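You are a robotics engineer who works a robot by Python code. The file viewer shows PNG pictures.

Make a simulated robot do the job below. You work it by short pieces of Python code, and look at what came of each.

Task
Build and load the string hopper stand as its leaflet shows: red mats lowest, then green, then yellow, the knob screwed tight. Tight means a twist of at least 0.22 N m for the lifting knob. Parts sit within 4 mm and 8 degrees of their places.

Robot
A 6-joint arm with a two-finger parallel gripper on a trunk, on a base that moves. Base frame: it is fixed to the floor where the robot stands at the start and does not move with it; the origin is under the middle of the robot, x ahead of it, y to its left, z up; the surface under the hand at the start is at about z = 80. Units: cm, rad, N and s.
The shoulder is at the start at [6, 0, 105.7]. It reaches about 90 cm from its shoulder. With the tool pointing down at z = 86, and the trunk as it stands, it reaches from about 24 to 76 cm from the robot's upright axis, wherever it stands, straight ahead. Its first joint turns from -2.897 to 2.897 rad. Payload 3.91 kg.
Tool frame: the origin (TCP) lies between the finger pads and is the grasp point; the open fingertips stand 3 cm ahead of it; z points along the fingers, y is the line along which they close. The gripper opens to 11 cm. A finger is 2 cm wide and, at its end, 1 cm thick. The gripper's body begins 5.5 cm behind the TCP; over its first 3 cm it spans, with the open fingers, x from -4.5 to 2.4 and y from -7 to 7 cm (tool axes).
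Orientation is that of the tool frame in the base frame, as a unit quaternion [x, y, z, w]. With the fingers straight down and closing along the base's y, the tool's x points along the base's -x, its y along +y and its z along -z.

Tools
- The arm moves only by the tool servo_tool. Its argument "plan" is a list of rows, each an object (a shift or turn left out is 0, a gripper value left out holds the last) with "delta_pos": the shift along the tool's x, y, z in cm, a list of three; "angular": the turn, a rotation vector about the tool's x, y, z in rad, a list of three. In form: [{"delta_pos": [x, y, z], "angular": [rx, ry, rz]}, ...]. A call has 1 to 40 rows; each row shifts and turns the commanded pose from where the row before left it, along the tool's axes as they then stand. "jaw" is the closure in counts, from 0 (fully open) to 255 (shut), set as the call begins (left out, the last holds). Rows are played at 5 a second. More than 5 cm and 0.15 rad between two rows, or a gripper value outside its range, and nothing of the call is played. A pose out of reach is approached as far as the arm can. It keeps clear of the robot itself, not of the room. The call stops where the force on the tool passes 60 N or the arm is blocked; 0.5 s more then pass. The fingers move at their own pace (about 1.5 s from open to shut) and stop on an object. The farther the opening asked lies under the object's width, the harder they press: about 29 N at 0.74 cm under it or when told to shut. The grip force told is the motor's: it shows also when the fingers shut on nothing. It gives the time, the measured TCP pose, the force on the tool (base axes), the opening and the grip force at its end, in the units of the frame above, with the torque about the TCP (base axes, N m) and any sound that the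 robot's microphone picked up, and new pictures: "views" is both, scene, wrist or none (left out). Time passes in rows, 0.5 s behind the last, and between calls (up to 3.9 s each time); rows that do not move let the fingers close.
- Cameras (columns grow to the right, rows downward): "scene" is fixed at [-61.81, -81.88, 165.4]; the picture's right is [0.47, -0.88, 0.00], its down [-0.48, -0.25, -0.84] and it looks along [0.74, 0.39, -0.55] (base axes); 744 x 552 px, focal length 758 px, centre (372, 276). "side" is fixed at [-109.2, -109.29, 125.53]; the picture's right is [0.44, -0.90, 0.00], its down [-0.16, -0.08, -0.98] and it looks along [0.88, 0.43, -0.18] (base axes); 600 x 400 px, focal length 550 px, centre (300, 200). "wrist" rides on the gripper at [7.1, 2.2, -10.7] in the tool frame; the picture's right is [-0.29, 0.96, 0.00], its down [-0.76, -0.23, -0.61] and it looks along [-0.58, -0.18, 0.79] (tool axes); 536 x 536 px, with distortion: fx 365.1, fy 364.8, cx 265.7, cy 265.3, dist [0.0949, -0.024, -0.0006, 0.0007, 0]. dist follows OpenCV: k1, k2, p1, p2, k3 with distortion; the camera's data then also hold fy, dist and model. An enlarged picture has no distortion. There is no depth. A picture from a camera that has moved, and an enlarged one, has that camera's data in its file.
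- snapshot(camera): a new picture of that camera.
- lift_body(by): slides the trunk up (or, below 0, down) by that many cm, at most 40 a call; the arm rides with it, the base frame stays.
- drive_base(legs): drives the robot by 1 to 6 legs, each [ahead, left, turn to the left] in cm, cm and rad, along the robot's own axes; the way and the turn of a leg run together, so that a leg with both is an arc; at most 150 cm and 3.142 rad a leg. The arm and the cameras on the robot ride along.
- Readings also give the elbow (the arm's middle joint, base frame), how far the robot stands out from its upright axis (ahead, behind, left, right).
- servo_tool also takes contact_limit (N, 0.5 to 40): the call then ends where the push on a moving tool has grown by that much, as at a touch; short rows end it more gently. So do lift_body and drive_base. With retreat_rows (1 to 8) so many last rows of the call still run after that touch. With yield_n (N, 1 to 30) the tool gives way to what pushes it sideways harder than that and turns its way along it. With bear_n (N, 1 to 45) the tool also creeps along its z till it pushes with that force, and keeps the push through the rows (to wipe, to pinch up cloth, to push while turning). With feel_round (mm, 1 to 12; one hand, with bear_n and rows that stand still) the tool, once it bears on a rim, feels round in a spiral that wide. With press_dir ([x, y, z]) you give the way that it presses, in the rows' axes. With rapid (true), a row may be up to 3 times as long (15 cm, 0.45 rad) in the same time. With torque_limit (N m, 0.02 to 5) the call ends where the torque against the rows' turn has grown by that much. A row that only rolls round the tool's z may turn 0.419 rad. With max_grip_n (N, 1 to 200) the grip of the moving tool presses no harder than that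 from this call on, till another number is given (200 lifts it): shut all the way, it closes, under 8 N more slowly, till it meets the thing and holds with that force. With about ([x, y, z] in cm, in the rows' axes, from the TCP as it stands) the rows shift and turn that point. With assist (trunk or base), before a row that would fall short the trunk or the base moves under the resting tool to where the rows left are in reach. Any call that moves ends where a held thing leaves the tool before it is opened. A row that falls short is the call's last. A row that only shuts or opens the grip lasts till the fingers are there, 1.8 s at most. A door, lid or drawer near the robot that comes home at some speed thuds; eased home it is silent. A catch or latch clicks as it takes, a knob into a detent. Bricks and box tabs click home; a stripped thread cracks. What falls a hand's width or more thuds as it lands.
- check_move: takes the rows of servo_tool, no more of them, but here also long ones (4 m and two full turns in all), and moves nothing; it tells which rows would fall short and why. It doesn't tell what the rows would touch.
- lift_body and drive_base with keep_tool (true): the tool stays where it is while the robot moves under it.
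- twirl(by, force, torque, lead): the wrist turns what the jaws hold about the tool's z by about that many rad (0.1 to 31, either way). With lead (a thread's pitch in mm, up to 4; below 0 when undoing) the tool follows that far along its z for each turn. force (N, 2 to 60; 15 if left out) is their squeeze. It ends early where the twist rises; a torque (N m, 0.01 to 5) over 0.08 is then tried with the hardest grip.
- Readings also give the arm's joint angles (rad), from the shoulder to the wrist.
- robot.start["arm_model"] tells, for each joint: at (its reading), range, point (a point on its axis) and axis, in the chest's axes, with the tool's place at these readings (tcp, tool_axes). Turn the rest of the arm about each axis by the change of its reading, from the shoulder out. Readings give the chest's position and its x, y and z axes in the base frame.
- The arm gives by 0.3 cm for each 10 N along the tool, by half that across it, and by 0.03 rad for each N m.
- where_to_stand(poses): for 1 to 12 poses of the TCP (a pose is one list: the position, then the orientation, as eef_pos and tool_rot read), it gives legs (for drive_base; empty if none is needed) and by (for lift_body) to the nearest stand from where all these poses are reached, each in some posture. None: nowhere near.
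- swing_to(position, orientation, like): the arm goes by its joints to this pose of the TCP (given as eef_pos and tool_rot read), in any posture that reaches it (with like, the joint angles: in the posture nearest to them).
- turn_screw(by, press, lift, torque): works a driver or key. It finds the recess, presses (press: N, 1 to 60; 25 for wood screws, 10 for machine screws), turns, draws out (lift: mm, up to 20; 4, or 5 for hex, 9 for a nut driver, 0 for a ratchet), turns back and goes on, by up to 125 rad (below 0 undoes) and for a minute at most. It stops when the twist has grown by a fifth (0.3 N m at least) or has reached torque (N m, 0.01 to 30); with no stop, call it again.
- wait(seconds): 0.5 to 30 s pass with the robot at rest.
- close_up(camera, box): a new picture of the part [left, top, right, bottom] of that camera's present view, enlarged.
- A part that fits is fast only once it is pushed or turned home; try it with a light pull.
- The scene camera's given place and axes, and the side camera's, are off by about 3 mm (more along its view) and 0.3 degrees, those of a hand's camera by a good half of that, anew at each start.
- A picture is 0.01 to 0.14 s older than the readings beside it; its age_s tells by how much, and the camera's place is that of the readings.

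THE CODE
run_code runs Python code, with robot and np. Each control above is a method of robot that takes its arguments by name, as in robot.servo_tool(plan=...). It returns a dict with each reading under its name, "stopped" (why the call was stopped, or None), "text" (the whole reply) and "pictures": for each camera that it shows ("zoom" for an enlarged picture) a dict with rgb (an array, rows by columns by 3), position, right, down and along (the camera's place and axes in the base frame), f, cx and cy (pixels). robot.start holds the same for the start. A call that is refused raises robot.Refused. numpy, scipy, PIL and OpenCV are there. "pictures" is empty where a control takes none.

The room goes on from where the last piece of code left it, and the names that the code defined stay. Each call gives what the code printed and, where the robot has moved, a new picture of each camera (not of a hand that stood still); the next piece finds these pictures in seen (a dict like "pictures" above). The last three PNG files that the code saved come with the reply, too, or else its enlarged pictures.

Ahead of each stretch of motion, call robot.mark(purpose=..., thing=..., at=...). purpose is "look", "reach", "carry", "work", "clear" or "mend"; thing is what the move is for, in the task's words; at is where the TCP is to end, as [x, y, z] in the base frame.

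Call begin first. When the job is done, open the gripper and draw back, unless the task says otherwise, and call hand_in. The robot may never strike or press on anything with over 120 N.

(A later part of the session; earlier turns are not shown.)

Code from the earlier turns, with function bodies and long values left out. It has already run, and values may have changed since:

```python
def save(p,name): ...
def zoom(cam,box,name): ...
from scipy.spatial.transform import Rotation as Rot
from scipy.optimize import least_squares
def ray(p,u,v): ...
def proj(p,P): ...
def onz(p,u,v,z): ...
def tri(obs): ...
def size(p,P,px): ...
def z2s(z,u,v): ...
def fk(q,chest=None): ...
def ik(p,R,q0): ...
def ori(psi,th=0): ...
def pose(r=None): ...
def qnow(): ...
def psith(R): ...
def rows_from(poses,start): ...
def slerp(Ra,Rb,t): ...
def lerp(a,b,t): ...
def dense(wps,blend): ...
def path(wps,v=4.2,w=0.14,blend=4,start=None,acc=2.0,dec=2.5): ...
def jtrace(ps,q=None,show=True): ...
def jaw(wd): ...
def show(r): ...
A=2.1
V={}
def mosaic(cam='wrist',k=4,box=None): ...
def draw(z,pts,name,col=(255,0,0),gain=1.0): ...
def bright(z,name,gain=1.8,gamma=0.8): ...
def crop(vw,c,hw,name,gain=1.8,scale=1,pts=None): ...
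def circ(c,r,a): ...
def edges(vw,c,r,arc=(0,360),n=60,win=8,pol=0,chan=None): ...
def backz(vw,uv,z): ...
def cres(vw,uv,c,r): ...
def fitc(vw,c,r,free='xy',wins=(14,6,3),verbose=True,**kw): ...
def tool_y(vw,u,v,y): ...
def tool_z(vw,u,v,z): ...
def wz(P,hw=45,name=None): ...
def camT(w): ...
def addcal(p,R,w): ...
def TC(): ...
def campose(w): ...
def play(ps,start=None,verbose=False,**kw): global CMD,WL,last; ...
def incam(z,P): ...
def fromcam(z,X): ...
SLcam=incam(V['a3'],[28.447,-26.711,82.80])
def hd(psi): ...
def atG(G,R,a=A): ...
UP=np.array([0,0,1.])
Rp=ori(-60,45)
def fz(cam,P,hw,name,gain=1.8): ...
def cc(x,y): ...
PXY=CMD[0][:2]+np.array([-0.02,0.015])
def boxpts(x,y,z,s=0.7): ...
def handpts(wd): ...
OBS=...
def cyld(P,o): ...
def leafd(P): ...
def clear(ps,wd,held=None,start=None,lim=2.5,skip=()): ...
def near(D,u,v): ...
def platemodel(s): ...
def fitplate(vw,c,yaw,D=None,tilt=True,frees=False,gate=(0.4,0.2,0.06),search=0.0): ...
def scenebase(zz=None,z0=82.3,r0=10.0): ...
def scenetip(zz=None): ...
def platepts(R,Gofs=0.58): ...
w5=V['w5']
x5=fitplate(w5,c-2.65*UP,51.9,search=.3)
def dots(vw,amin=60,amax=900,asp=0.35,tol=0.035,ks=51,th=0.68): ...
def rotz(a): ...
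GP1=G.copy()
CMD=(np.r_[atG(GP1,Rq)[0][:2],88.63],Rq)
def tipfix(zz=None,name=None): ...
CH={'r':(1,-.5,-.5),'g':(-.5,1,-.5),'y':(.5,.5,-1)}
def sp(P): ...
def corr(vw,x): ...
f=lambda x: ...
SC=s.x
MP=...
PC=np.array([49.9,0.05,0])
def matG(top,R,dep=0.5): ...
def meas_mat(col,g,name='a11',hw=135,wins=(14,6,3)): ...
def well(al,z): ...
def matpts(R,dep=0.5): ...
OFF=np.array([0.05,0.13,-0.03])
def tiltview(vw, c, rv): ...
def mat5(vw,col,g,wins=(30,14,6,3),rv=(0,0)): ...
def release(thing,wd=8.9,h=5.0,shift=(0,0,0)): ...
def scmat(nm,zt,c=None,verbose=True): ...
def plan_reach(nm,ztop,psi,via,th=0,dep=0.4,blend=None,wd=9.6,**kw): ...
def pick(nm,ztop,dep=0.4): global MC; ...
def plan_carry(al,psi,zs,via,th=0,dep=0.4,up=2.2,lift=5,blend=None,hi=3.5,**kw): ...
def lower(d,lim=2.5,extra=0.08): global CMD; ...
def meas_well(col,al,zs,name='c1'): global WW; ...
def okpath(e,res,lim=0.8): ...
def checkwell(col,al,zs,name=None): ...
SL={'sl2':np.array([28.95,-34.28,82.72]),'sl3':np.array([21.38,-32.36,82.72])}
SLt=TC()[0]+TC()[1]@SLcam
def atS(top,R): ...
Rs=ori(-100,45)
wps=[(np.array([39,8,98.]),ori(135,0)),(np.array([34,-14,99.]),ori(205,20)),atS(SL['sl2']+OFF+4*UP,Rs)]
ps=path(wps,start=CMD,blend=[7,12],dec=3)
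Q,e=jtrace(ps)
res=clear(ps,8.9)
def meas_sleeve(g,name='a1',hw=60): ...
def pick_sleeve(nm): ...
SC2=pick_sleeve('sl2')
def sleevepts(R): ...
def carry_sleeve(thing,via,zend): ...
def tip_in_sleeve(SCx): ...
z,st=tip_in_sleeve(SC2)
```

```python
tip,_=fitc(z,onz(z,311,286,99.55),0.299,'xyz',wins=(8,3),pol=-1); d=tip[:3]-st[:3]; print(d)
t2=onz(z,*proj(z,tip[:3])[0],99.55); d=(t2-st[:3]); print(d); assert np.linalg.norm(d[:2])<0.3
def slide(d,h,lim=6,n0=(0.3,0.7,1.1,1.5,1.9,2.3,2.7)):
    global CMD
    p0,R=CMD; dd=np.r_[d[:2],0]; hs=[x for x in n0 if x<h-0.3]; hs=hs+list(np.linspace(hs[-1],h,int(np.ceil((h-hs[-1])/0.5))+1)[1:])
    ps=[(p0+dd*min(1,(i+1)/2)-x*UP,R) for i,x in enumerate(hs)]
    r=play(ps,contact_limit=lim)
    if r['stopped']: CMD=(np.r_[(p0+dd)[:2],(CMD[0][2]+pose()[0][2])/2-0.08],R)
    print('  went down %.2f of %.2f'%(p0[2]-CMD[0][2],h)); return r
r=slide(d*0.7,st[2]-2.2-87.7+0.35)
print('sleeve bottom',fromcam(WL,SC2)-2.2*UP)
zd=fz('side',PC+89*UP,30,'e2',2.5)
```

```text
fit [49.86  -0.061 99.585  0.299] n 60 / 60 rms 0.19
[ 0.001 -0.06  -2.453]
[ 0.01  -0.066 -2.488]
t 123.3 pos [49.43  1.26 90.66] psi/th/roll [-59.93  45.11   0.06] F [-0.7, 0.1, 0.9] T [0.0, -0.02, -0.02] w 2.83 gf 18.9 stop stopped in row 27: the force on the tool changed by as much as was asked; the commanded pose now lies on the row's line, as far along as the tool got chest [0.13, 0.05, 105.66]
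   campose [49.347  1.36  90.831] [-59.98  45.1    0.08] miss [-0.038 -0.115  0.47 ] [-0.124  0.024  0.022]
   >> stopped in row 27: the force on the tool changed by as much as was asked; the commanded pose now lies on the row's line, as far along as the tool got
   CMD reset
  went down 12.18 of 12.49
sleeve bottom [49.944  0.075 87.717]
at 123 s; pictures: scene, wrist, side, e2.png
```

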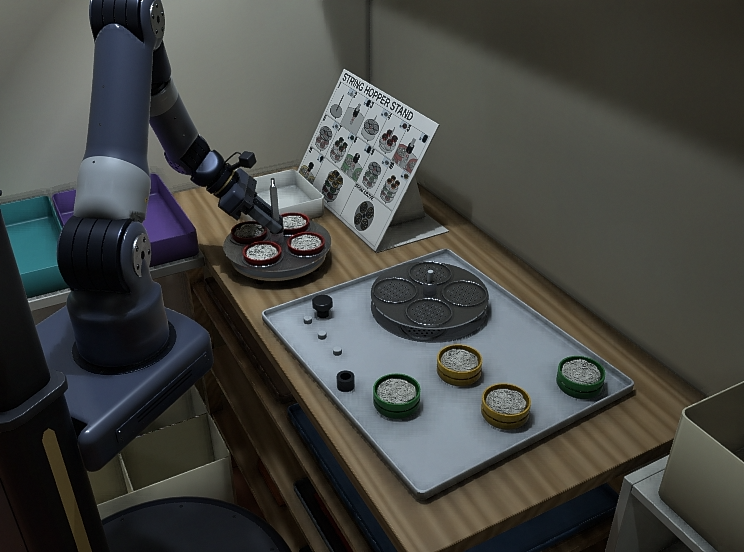

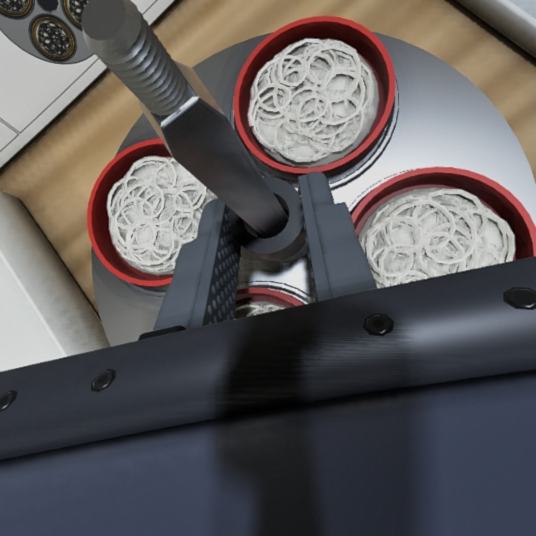

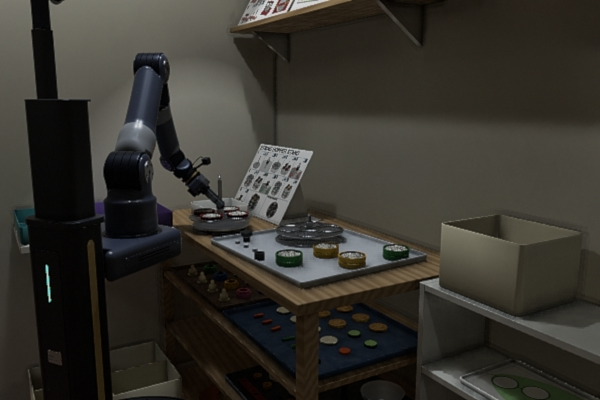

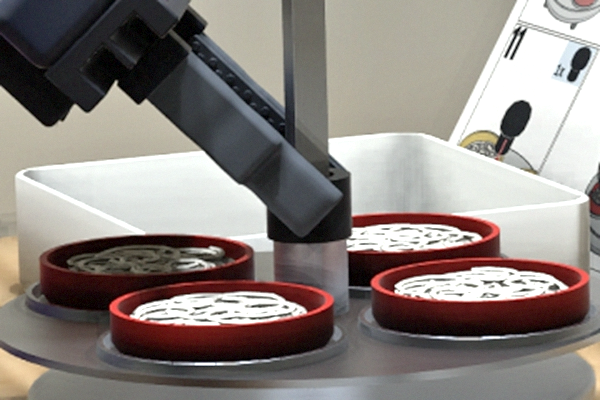

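```python
zs=corr(fz('scene',[48.9,-35.7,84],64,'e1'),SC); Ds=dots(zs,15,300,0.1,0.12,21); print(len(Ds))
best=None
for y0 in np.arange(60,85,4.): 
    try: x=fitplate(zs,[48.95,-35.05,83.95],y0,Ds,search=.15)
    except Exception as e_: print(e_)
```

```text
177
plate [ 51.273 -34.136  82.125  61.798   0.434  -1.83    4.67 ] n 10 / 177 rms 0.78
plate [ 48.773 -35.236  83.995  68.319   0.012   0.104   4.67 ] n 162 / 177 rms 0.09
plate [ 48.773 -35.236  83.995  68.319   0.012   0.104   4.67 ] n 162 / 177 rms 0.09
plate [ 48.773 -35.236  83.995  68.319   0.012   0.104   4.67 ] n 162 / 177 rms 0.09
plate [ 47.432 -35.92   85.304  73.764   1.358   0.351   4.67 ] n 22 / 177 rms 0.96
plate [ 49.954 -34.475  83.217  76.921   0.594  -0.466   4.67 ] n 6 / 177 rms 0.82
plate [ 49.473 -34.964  83.507  81.584   0.375   0.204   4.67 ] n 3 / 177 rms 0.00
at 123 s; pictures: e1.png
```

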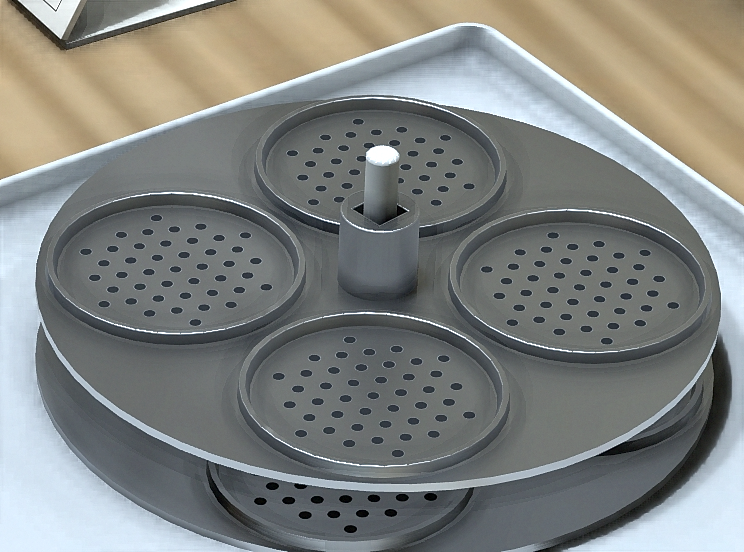

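```python
def path(wps,v=4.2,w=0.14,blend=4,start=None,acc=2.0,dec=2.5,vf=None):
    st=pose() if start is None else start
    D=dense([st]+[(np.array(p,float),R) for p,R in wps],blend)
    ds=[max(np.linalg.norm(b[0]-a[0])/(v if vf is None else min(v,vf(a[0]))),np.linalg.norm(Rot.from_matrix(a[1].T@b[1]).as_rotvec())/w)+1e-9 for a,b in zip(D,D[1:])]
    s=np.r_[0,np.cumsum(ds)]; L=s[-1]
    N=int(np.ceil(L+(acc+dec)/2))
    tt=np.linspace(0,N,N*50+1); vel=np.minimum(1,np.minimum(tt/acc,(N-tt)/dec)); c=np.r_[0,np.cumsum((vel[1:]+vel[:-1])/2)]; c=c/c[-1]*L
    out=[]
    for k in range(1,N+1):
        x=c[k*50]; i=min(np.searchsorted(s,x,side='right')-1,len(ds)-1); out.append(lerp(D[i],D[i+1],min(1,(x-s[i])/ds[i])))
    return out
def release_back(thing,wd=5.4):
    p0,R=CMD; psi=psith(R)[0]; tgt=p0-3.5*hd(psi)+5.5*UP
    robot.mark(purpose='clear',thing=thing,at=tgt.tolist())
    ps=[CMD,CMD,CMD]+path([(tgt,R)],start=CMD,v=3,acc=1.5,dec=1.5); return play(ps,jaw=jaw(wd))
r=release_back('second sleeve')
OBS['sthub']=[49.9,0.05,1.5,89.9]; OBS['peg']=[48.95,-35.08,0.6,88.8]
HUB=np.array([48.95,-35.08,86.62]); Rh=ori(-43.8-(141.85-68.3),45)
wps=[atG([45,2,104],ori(-66,45)),atG([47.5,-24,102],ori(-103,45)),atS(HUB+OFF+5*UP,Rh)]
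ps=path(wps,start=CMD,blend=[6,10],dec=3); Q,e=jtrace(ps); res=clear(ps,5.4); okpath(e,res,1.2); clear([atS(HUB,Rh)],5.4,start=ps[-1])
robot.mark(purpose='reach',thing='second plate',at=atS(HUB,Rh)[0].tolist())
r=play(ps)
w=mosaic(k=3); V['w9']=w; xp=fitplate(w,HUB-2.65*UP,68.3,search=.3); z=wz(HUB,60,'a7')
```

```text
t 125.6 pos [47.52  4.46 96.27] psi/th/roll [-60.05  45.     0.08] F [0.0, -0.2, -0.1] T [0.02, -0.03, -0.03] w 5.43 gf 0.0 stop None chest [0.12, 0.06, 105.66]
   campose [47.495  4.5   96.281] [-60.02  45.11   0.1 ] miss [-0.14  -0.006  0.116] [-0.15   0.031 -0.025]
rows 15 maxerr 0.00 max dq [0.106 0.093 0.076 0.056 0.087 0.063] 
  min [-0.467  0.373  1.196 -1.012  0.984 -1.131] max [ 0.393  0.976  1.813 -0.853  1.212 -0.937] end [ 0.393  0.976  1.196 -0.853  1.212 -1.07 ]
  clearance: finger-post 1.4@2.5, finger-peg 2.2@15.0
  clearance: finger-plates 0.4@1.0, finger-hub 1.3@1.0, finger-peg 2.0@1.0
t 129.3 pos [ 49.58 -34.07  92.51] psi/th/roll [-117.25   45.13    0.11] F [0.2, 0.3, -0.5] T [0.0, -0.01, -0.01] w 5.43 gf 0.0 stop None chest [0.09, 0.06, 105.68]
   campose [ 49.617 -33.931  92.562] [-117.13   45.09    0.04] miss [-0.144 -0.163 -0.012] [-0.063  0.08   0.218]
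plate [ 48.922 -34.987  83.893  68.266   0.137  -0.132   4.67 ] n 76 / 76 rms 0.27
at 129 s; pictures: scene, wrist, side, a7.png
```

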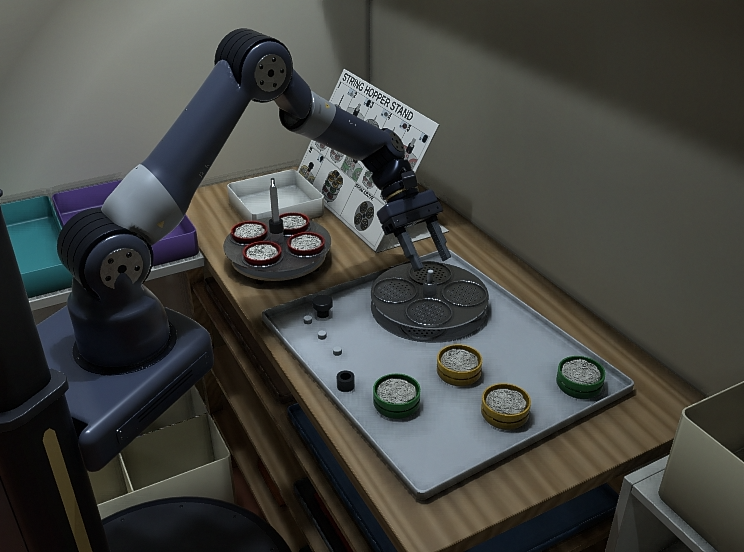

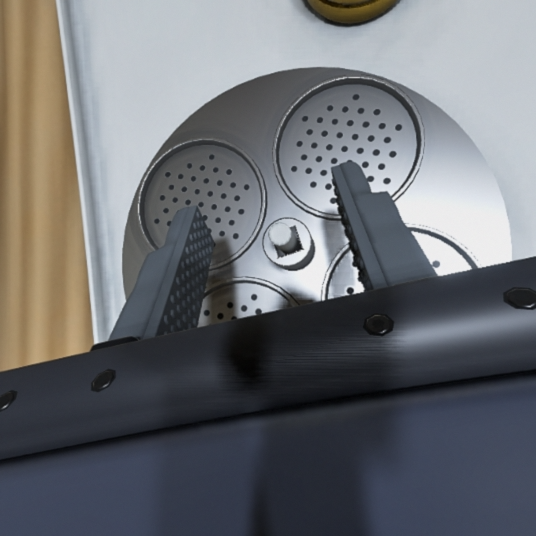

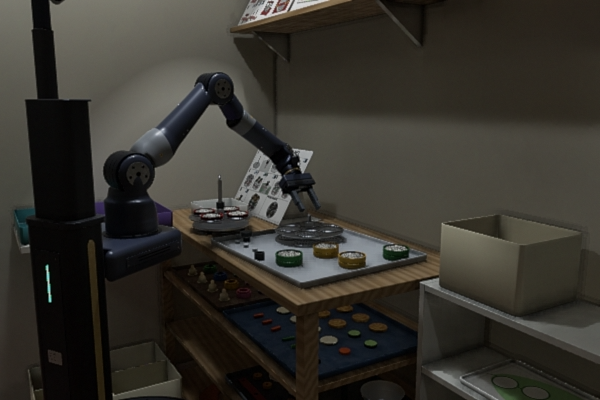

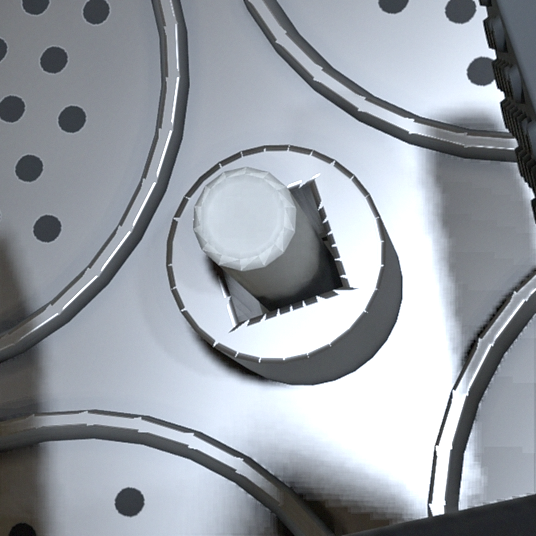

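```python
P1cam=incam(w5,x5[:3])   # first plate's centre in the camera, as it was held
def pick_plate(w,xp):
    d=xp[:3]-fromcam(w,SLcam)+2.68*UP; print('  d',d); assert np.linalg.norm(d[:2])<0.6
    R=CMD[1]; ps=path([(CMD[0]+d*[1,1,0.4],R),(CMD[0]+d,R)],start=CMD,v=2.2,blend=1.0,acc=1.5,dec=2.5)
    r=play(ps); assert not r['stopped'] and np.linalg.norm(r['wrist_force'])<4
    w=mosaic(k=3,box=[60,0,536,330]); x=fitplate(w,xp[:3],xp[3],search=.15); e=x[:3]+2.68*UP-fromcam(w,SLcam); print('  off',e,'lateral',e@R[:,1])
    return e@R[:,1]
lat=pick_plate(w,xp)
if abs(lat)<0.13:
    r=play([CMD],jaw=255,max_grip_n=200)
    w=mosaic(k=3,box=[60,0,536,330]); xh=fitplate(w,xp[:3],xp[3],search=.15); P2cam=incam(w,xh[:3]); print(xh[:3]-fromcam(w,P1cam))
```

```text
d [ 0.056  0.123 -5.017]
t 130.6 pos [ 49.68 -33.78  87.48] psi/th/roll [-117.25   45.13    0.11] F [0.8, -0.4, 0.9] T [0.01, 0.0, -0.02] w 5.43 gf 0.0 stop None chest [0.1, 0.06, 105.69]
   campose [ 49.678 -33.745  87.639] [-117.17   45.1     0.03] miss [-0.139 -0.1    0.082] [-0.073  0.07   0.184]
plate [ 48.963 -35.021  83.977  68.228   0.037  -0.08    4.67 ] n 91 / 91 rms 0.19
  off [ 0.037 -0.099 -0.014] lateral -0.07800222478287896
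t 131.6 pos [ 49.69 -33.81  87.7 ] psi/th/roll [-117.28   45.08    0.2 ] F [-0.3, 0.7, 0.8] T [0.03, -0.01, -0.02] w 2.47 gf 29.1 stop None chest [0.1, 0.07, 105.68]
   campose [ 49.804 -33.807  87.724] [-117.09   45.16    0.23] miss [-0.013 -0.162  0.167] [-0.04   0.276  0.255]
   >> mean force: [-0.33, 0.31, 0.23]
plate [ 48.996 -35.056  83.992  68.241   0.096   0.071   4.67 ] n 96 / 97 rms 0.14
[ 0.016  0.03  -0.027]
at 132 s; pictures: scene, wrist, side, 413_zoom.png, 414_zoom.png, 415_zoom.png
```

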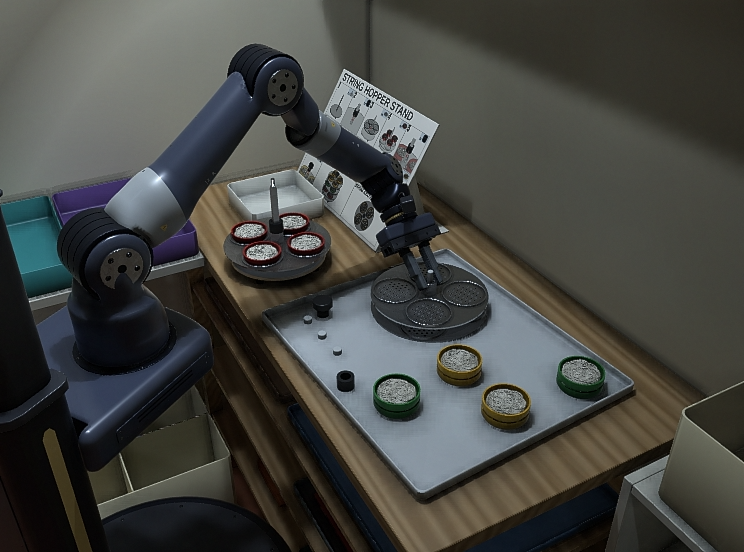

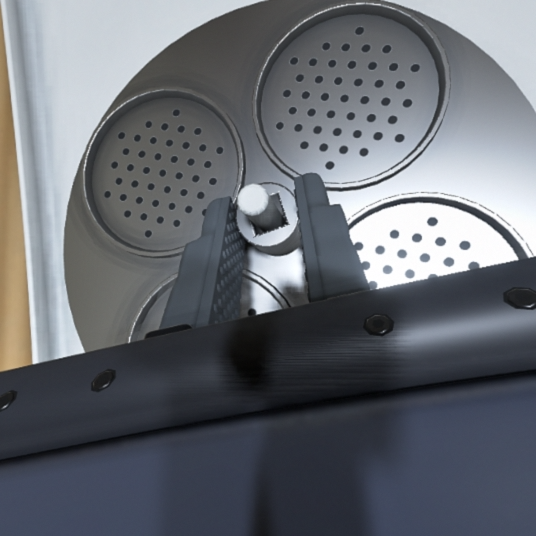

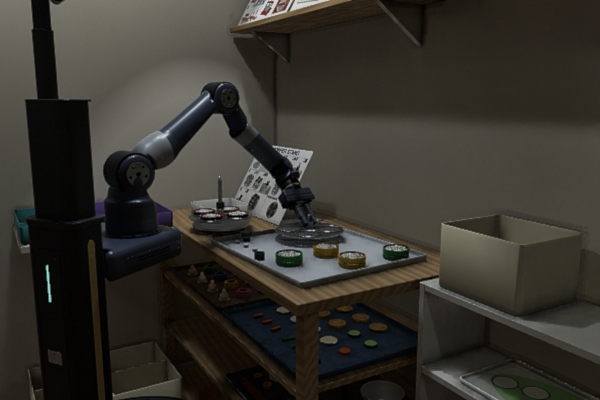

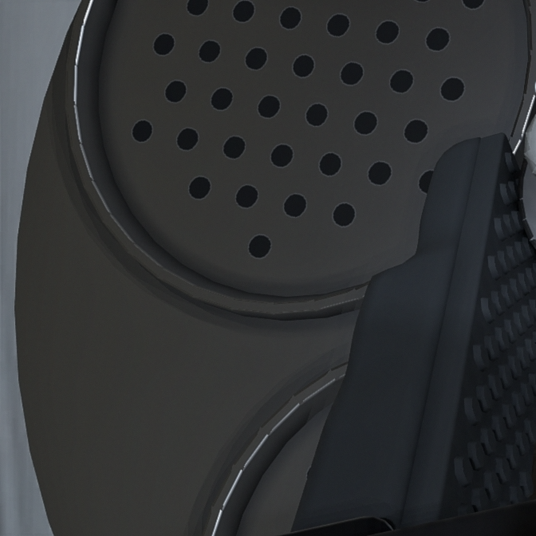

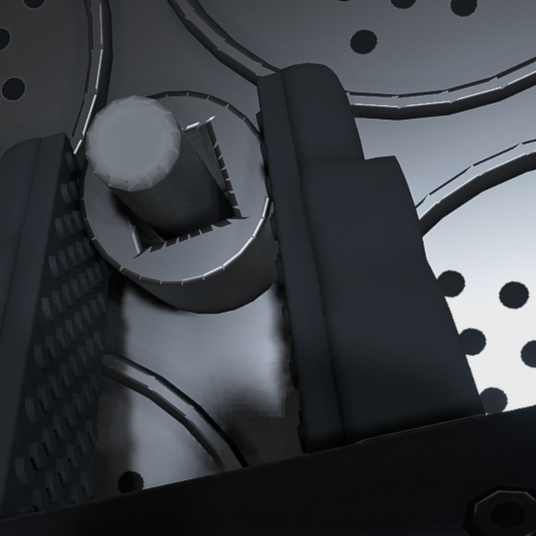

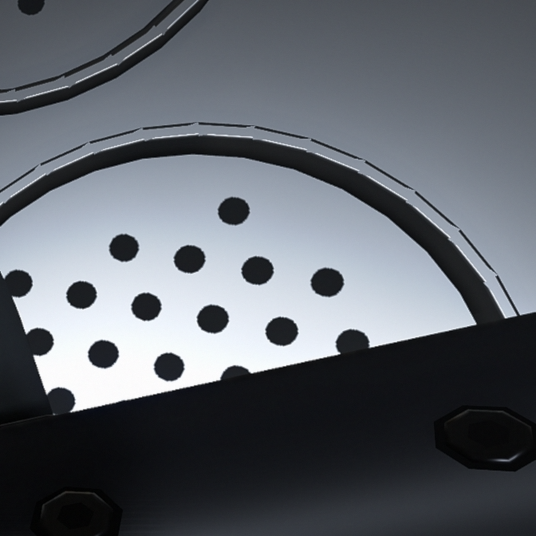

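```python
def carry_plate(thing,xh,hl,zend):
    z0=CMD[0][2]; psi0=psith(CMD[1])[0]
    psi_true=psith(campose(WL)[1])[0]
    Rq=rotz((141.87-xh[3]+0.15))@CMD[1]; print('psi at post',psith(Rq))
    G=np.r_[GP1[:2],103.2]
    wps=[(CMD[0]+(hl+3)*UP,CMD[1]),atG([49.2,-24,103.8],slerp(CMD[1],Rq,0.3)),atG(G,Rq)]
    ps=path(wps,start=CMD,blend=[2.5,7],acc=2,dec=3.5,v=3.8,w=0.12,vf=lambda p:1.1+max(0,p[2]-z0-hl+0.6)*1.2); Q,e=jtrace(ps)
    res=clear(ps,2.6,held=platepts(CMD[1]),skip=('peg',)); okpath(e,res,1.0); print(np.array([p-CMD[0] for p,R in ps[:11]]))
    robot.mark(purpose='carry',thing=thing,at=atG(np.r_[GP1[:2],zend],Rq)[0].tolist()); return play(ps)
OBS['plates'][3]=81.4; OBS['hub'][3]=83.55
r=carry_plate('second plate',xh,5.6,92.3)
w=mosaic(k=3,box=[60,0,536,330]); xh2=fitplate(w,fromcam(w,P2cam),141.87,search=.15); print('in hand change',xh2[:3]-fromcam(w,P2cam))
def scene_plate(zc):
    zs=fz('scene',PC+zc*UP,62,None); xs=fitplate(zs,[50.0,-0.55,zc],141.87,dots(zs,18,300,0.1,0.12,21),search=.3)
    o=zs['position']; q=o+(xs[:3]-o)*(zc-o[2])/(xs[2]-o[2]); print('  scene: plate - post',q[:2]-[50.005,-0.55],'free fit',xs[:2]-[50.005,-0.55]); return q
scene_plate(xh2[2]-0.05); zs=fz('scene',[48.9,-35.7,83],64,'e1')
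```

```text
psi at post (np.float64(-43.571000762689835), np.float64(45.0), np.float64(-1.3164689723765106e-15))
rows 20 maxerr 0.00 max dq [0.069 0.095 0.085 0.021 0.046 0.04 ] 
  min [-0.336  0.324  1.191 -1.02   0.831 -1.368] max [ 0.394  1.066  1.868 -0.84   1.245 -0.999] end [-0.336  0.324  1.868 -1.02   0.831 -1.368]
  clearance: held-hub 0.2@0.2, held-post 1.2@20.0, finger-hub 1.2@0.2, finger-post 2.3@20.0, held-plates 2.3@0.2
[[ 0.     0.     0.271]
 [ 0.     0.     1.085]
 [ 0.     0.     2.17 ]
 [ 0.     0.     3.255]
 [ 0.     0.     4.34 ]
 [ 0.     0.     5.491]
 [-0.018  0.42   8.23 ]
 [-0.126  2.9   10.979]
 [-0.251  5.797 13.355]
 [-0.369  8.908 15.432]
 [-0.465 12.175 16.784]]
t 136.8 pos [ 48.94   1.11 104.76] psi/th/roll [-43.57  45.06  -0.03] F [-0.3, -0.5, -3.8] T [0.03, -0.02, -0.02] w 2.47 gf 29.0 stop None chest [0.09, 0.01, 105.58]
   campose [ 48.919   1.109 104.736] [-43.7   45.01   0.  ] miss [-0.085 -0.19   0.051] [-0.007 -0.001 -0.128]
plate [ 49.891  -0.006 101.    141.613   0.213   0.058   4.67 ] n 96 / 124 rms 0.13
in hand change [ 0.004 -0.001  0.002]
plate [ 50.03   -0.636 100.989 141.641   0.069   0.104   4.67 ] n 164 / 166 rms 0.09
  scene: plate - post [ 0.093 -0.036] free fit [ 0.025 -0.086]
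at 137 s; pictures: scene, wrist, side, e1.png
```

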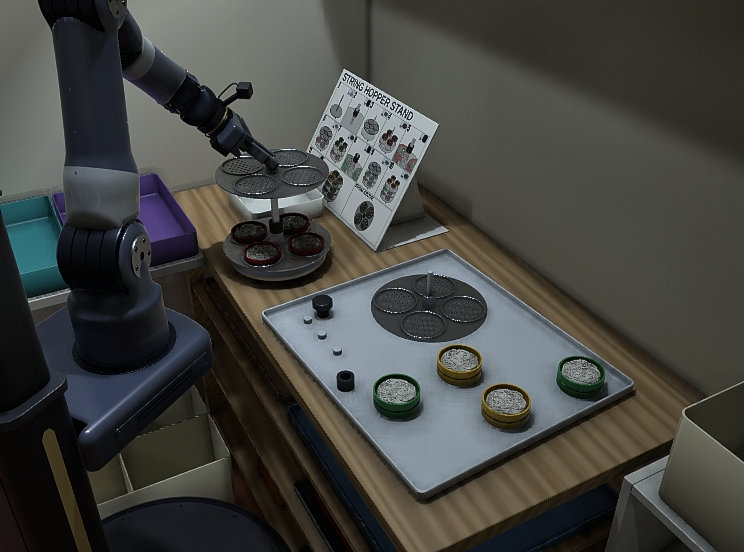

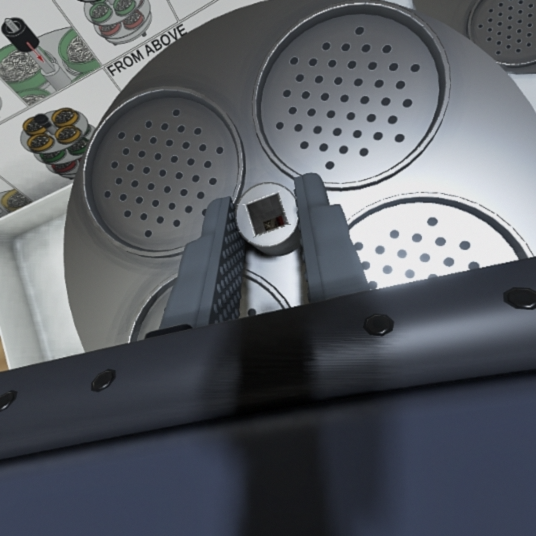

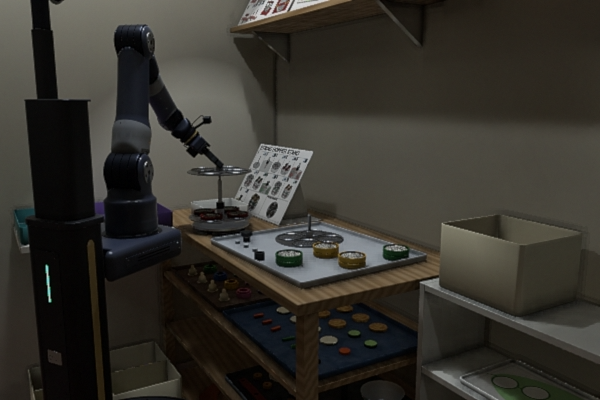

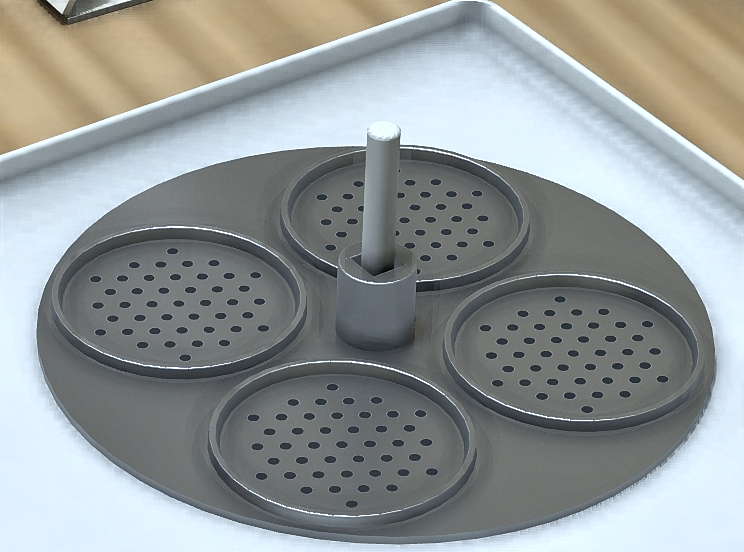

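```python
G=CMD[0]+A*CMD[1][:,2]; Rn=rotz(0.2)@CMD[1]; p_=atG(G,Rn)
def slide(d,h,lim=6,n0=(0.4,0.85,1.3,1.7,2.1,2.5,2.9,3.3,3.7),R=None):
    global CMD
    p0,R0_=CMD; R=R0_ if R is None else R; p0=p0+A*(R0_[:,2]-R[:,2]); dd=np.r_[d[:2],0]; hs=[x for x in n0 if x<h-0.3]; hs=hs+list(np.linspace(hs[-1],h,int(np.ceil((h-hs[-1])/0.5))+1)[1:])
    ps=[(p0+dd*min(1,(i+1)/2)-x*UP,R) for i,x in enumerate(hs)]
    r=play(ps,contact_limit=lim)
    if r['stopped']: CMD=(np.r_[(p0+dd)[:2],(CMD[0][2]+pose()[0][2])/2-0.08],R)
    print('  went down %.2f of %.2f'%(p0[2]-CMD[0][2],h)); return r
r=slide(np.array([-0.02,0.02,0]),101.0-90.2+0.4,lim=7,R=Rn)
print('plate surface',fromcam(WL,P2cam)); zd=fz('side',PC+89*UP,45,'e2',2.5)
```

```text
t 142.4 pos [48.98  1.05 94.05] psi/th/roll [-43.18  45.12  -0.03] F [-0.4, 0.2, -2.3] T [-0.03, 0.05, 0.02] w 2.47 gf 29.3 stop stopped in row 24: the force on the tool changed by as much as was asked; the commanded pose now lies on the row's line, as far along as the tool got chest [0.1, 0.02, 105.58]
   campose [48.852  1.188 94.033] [-43.14  44.97   0.04] miss [-0.128 -0.127  0.548] [-0.012  0.047  0.228]
   >> stopped in row 24: the force on the tool changed by as much as was asked; the commanded pose now lies on the row's line, as far along as the tool got
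   CMD reset
  went down 10.72 of 11.20
plate surface [49.825  0.087 90.296]
at 142 s; pictures: scene, wrist, side, e2.png
```

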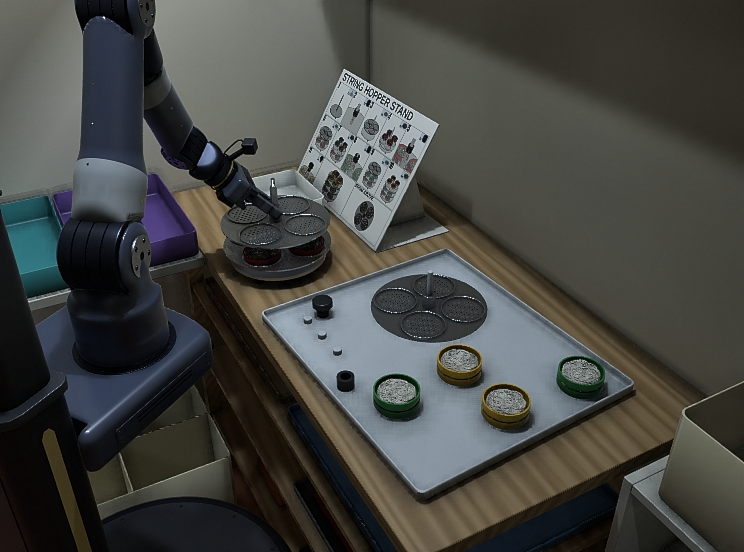

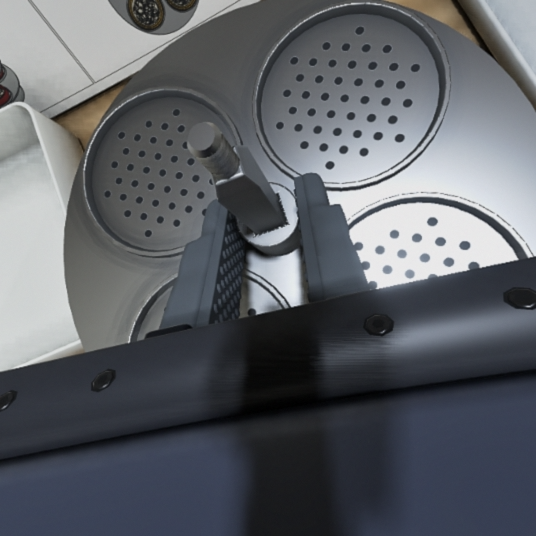

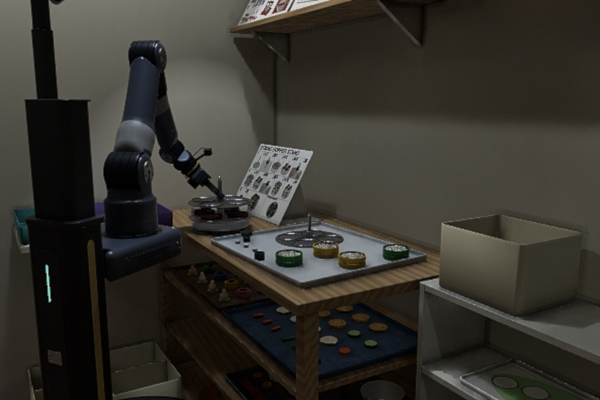

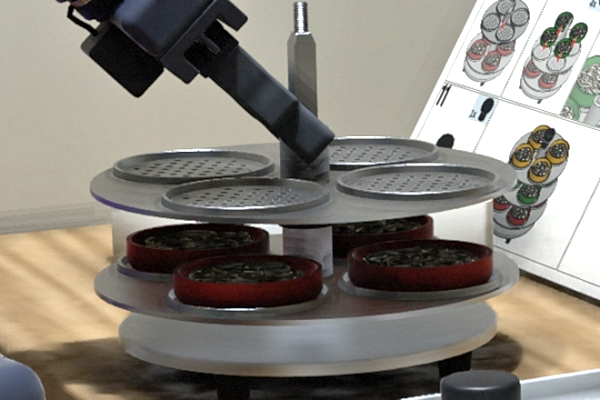

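```python
r=release_back('second plate',5.2)
for k in('m0','m1','m2','m3'): del OBS[k]
OBS['base']=[49.9,0.05,11.2,90.7]; OBS['sthub']=[49.9,0.05,1.32,92.95]
w=mosaic(k=3); xp=fitplate(w,PC+90.2*UP,141.87,search=.3); scene_plate(90.2)
scmat('g2',83.8); scmat('g1',83.8)
MP['g2']=[39.97,-66.7]
Rm=ori(-85,20)
wps=[atG([43,1,104],ori(-50,43)),atG([42,-30,101],ori(-68,32)),matG(np.r_[MP['g2'],83.72+4.2]+OFF,Rm,0.35)]
ps=path(wps,start=CMD,blend=[6,12],dec=3.5); Q,e=jtrace(ps); res=clear(ps,9.6)
print(robot.check_move(plan=rows_from(ps+[matG(np.r_[MP['g2'],82.1],Rm),matG(np.r_[MP['g2'],90],Rm)],CMD))['text'])
```

```text
t 144.6 pos [46.39  3.5  99.55] psi/th/roll [-43.23  45.06   0.11] F [-0.1, 0.4, -0.8] T [0.0, -0.01, -0.03] w 5.21 gf 0.1 stop None chest [0.07, 0.02, 105.58]
   campose [46.265  3.494 99.524] [-43.22  45.04   0.1 ] miss [-0.171 -0.224  0.063] [-0.101  0.044  0.155]
plate [ 49.802  -0.054  90.318 142.03   -0.03    0.076   4.67 ] n 127 / 127 rms 0.26
plate [ 49.923  -0.62   90.201 142.065  -0.106   0.107   4.67 ] n 167 / 170 rms 0.10
  scene: plate - post [-0.081 -0.07 ] free fit [-0.082 -0.07 ]
fit [ 39.925 -66.834  83.8     3.795] n 60 / 60 rms 0.14
fit [ 21.513 -41.795  83.8     3.795] n 60 / 60 rms 0.08
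rows 21 maxerr 0.00 max dq [0.148 0.119 0.2   0.097 0.098 0.121] 
  min [-0.439  0.155  0.386 -1.15   0.586 -2.664] max [ 1.055  1.333  2.02  -0.16   1.108 -1.101] end [ 1.055  1.333  0.386 -0.16   1.108 -2.664]
  clearance: 
every row is in reach
at 145 s; pictures: scene, wrist, side, 443_zoom.png, 444_zoom.png, 445_zoom.png
```

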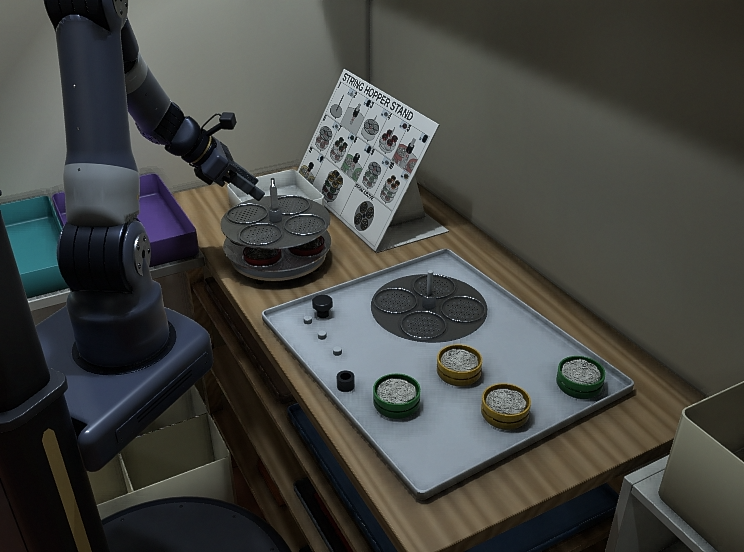

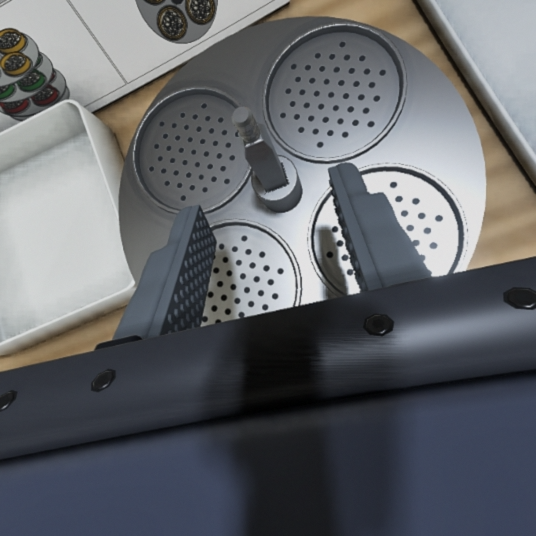

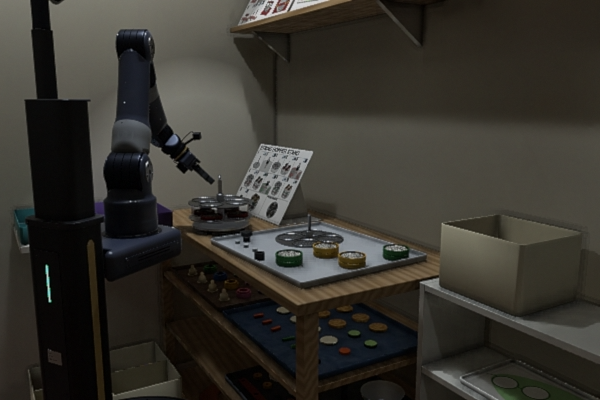

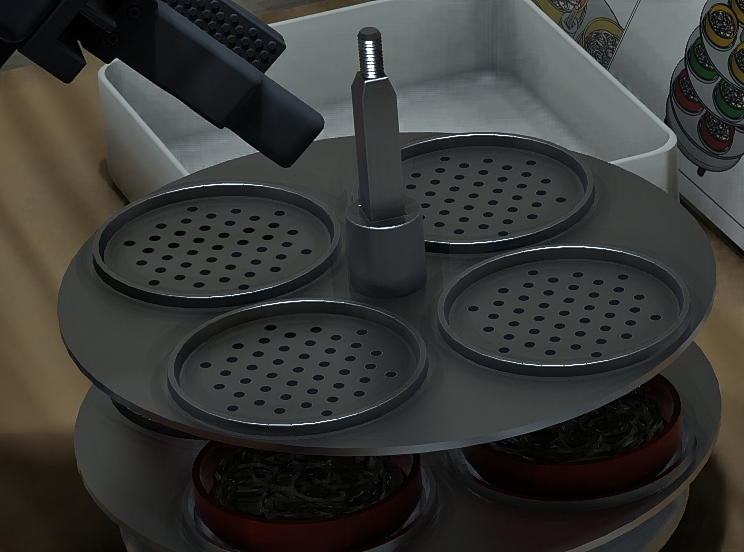

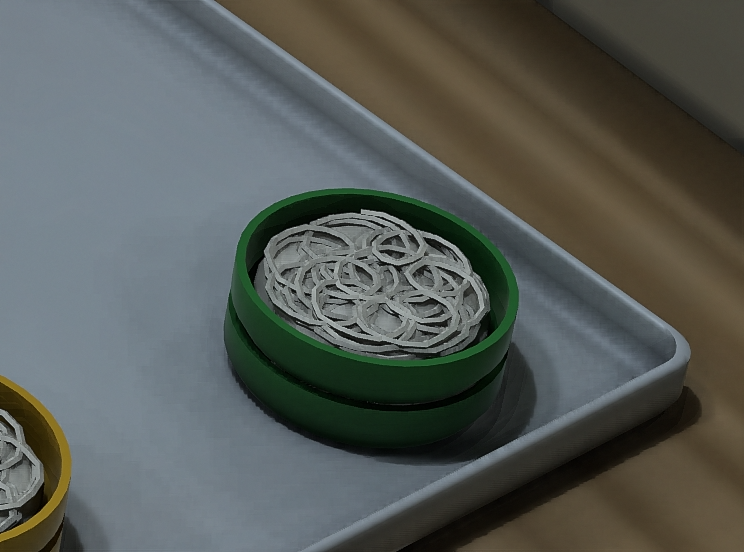

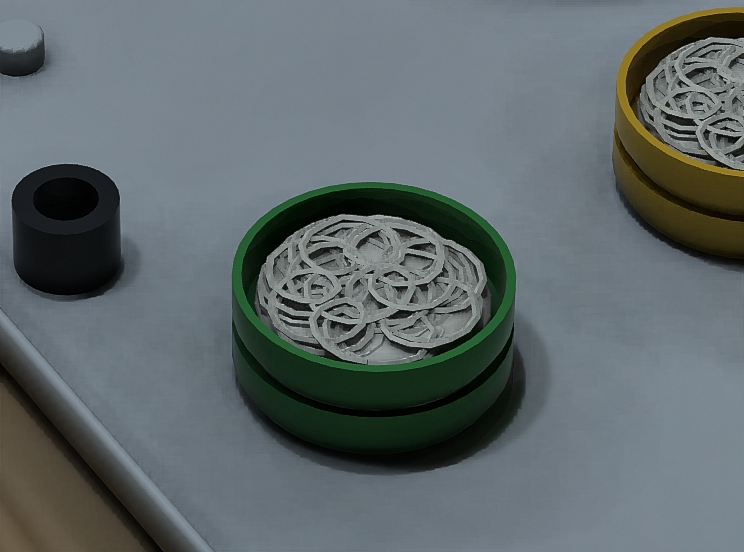

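```python
robot.mark(purpose='reach',thing='first green mat',at=matG(np.r_[MP['g2'],83.72],Rm,0.35)[0].tolist())
r=play(ps,jaw=jaw(9.6))
def meas_mat(col,g,name='a11',hw=135,wins=(14,6,3)):
    z=wz(g,hw,name); psi=psith(z['tR'])[0]; cc_=z['position']-g; rho=np.hypot(cc_[0],cc_[1]); az=np.degrees(np.arctan2(cc_[1],cc_[0]))
    half=180 if rho<3.7 else 180-np.degrees(np.arccos(min(1,3.8/rho)))-12
    x,uv=fitc(z,g,3.8,'xyz',wins=wins,n=120,pol=-1,chan=CH[col],arc=(az+180-half,az+180+half))
    if rho>4.5: x2,uv2=fitc(z,x[:3],3.55,'xyz',wins=(4,3),n=60,chan=CH[col],pol=1,arc=(az-50,az+50),verbose=False)
    else: uv2=np.zeros((0,2))
    s=least_squares(lambda c:np.r_[cres(z,uv,c,3.8),cres(z,uv2,c,3.547) if len(uv2) else []],x[:3],loss='cauchy')
    print('  mat',s.x,'n',len(uv),len(uv2),'rms %.2f'%np.sqrt(np.median(s.fun**2)))
    if name: crop(z,(268,268),(268,268),name,pts=np.vstack([uv,uv2]))
    assert len(uv)>35 and np.linalg.norm(s.x-x[:3])<0.15
    return z,s.x
z,c=meas_mat('g',np.r_[MP['g2'],83.72])
```

```text
t 149.7 pos [ 39.84 -66.06  90.03] psi/th/roll [-84.8   20.06  -0.07] F [0.5, -0.4, 0.4] T [0.0, -0.03, 0.02] w 9.61 gf 0.0 stop None chest [0.04, -0.15, 105.66]
   campose [ 40.012 -65.907  90.017] [-84.75  20.    -0.02] miss [ 0.067 -0.189  0.128] [ 0.002 -0.023  0.25 ]
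fit [ 40.015 -66.758  83.839   3.8  ] n 120 / 120 rms 0.27
  mat [ 40.015 -66.758  83.838] n 120 0 rms 0.23
at 150 s; pictures: scene, wrist, side, a11.png
```

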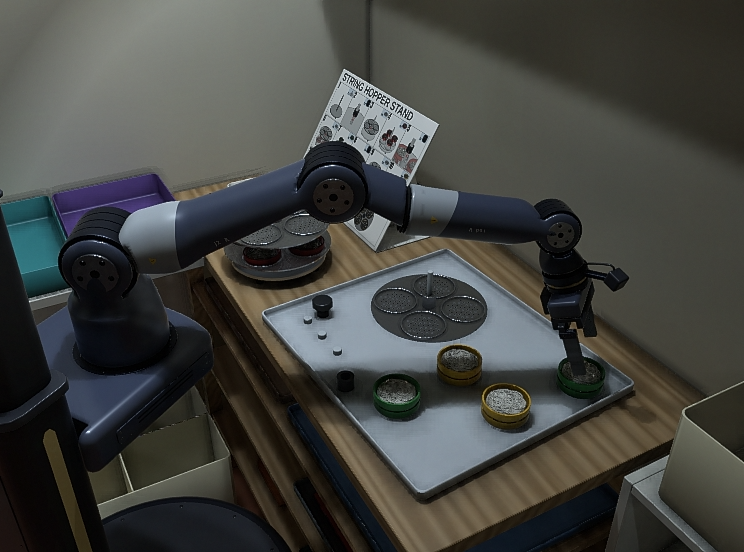

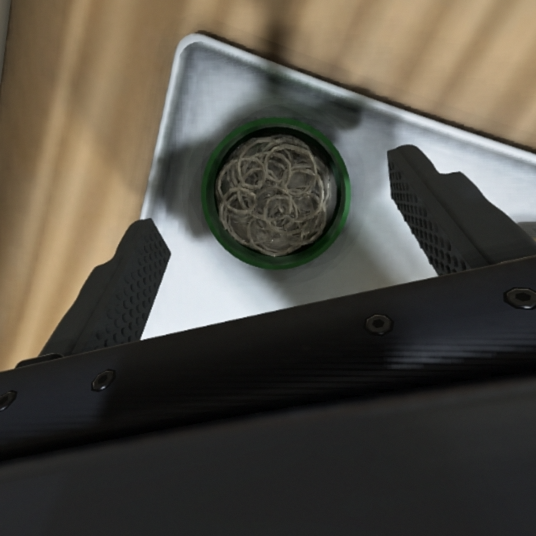

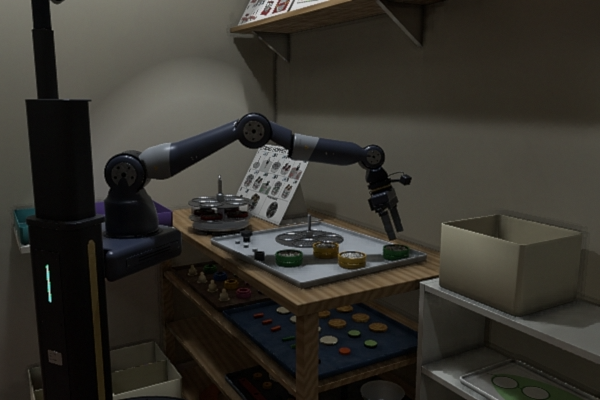

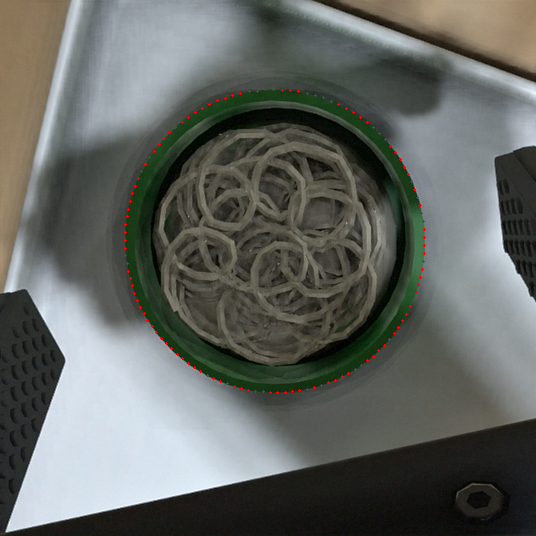

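```python
GF=24
pick('g2',83.75,dep=0.35); OBS['g2'][3]=82.2
ps,tgt,e,res=plan_carry(97.0,-83,90.22,[(40,-45,96,-84),(40.5,7,101,-83)],th=20,dep=0.35,hi=3.5,lift=4.5)
```

```text
fit [ 40.017 -66.759  83.839   3.8  ] n 120 / 120 rms 0.27
  mat [ 40.017 -66.759  83.838] n 120 0 rms 0.25
  d [ 0.035  0.009 -4.18 ]
t 150.8 pos [ 40.08 -66.01  85.67] psi/th/roll [-84.72  19.89  -0.06] F [-0.2, 1.1, 0.2] T [0.02, 0.01, 0.01] w 9.61 gf 0.1 stop None chest [0.04, -0.16, 105.66]
   campose [ 39.916 -65.862  85.687] [-84.74  19.96   0.01] miss [-0.065 -0.154 -0.022] [0.035 0.016 0.263]
t 152.0 pos [ 40.1  -66.03  85.65] psi/th/roll [-84.72  19.73  -0.07] F [0.0, -0.3, 0.6] T [-0.05, 0.0, 0.02] w 7.45 gf 22.5 stop None chest [0.04, -0.15, 105.66]
   campose [ 40.038 -65.917  85.755] [-84.85  19.72   0.11] miss [ 0.057 -0.208  0.045] [0.269 0.13  0.148]
   >> mean force: [-0.23, -0.02, 0.25]
fit [ 39.962 -66.751  83.886   3.8  ] n 107 / 112 rms 0.34
  mat [ 39.962 -66.751  83.886] n 107 0 rms 0.22
  in tool [0.145 0.147 2.037]
rows 24 maxerr 0.00 max dq [0.122 0.13  0.228 0.03  0.091 0.108] 
  min [-0.358  0.309  0.37  -0.445  0.743 -2.662] max [ 1.056  1.403  1.896 -0.161  1.139 -1.147] end [-0.337  0.626  1.557 -0.391  1.07  -1.147]
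  clearance: held-g2 0.1@0.2, finger-g2 0.5@0.2, held-sthub 1.6@24.0, held-base 1.6@24.0, held-table 1.8@0.2, held-post 2.1@23.0, finger-base 2.1@24.0, finger-table 2.2@0.2
at 152 s; pictures: scene, wrist, side, a11.png, a12.png
```

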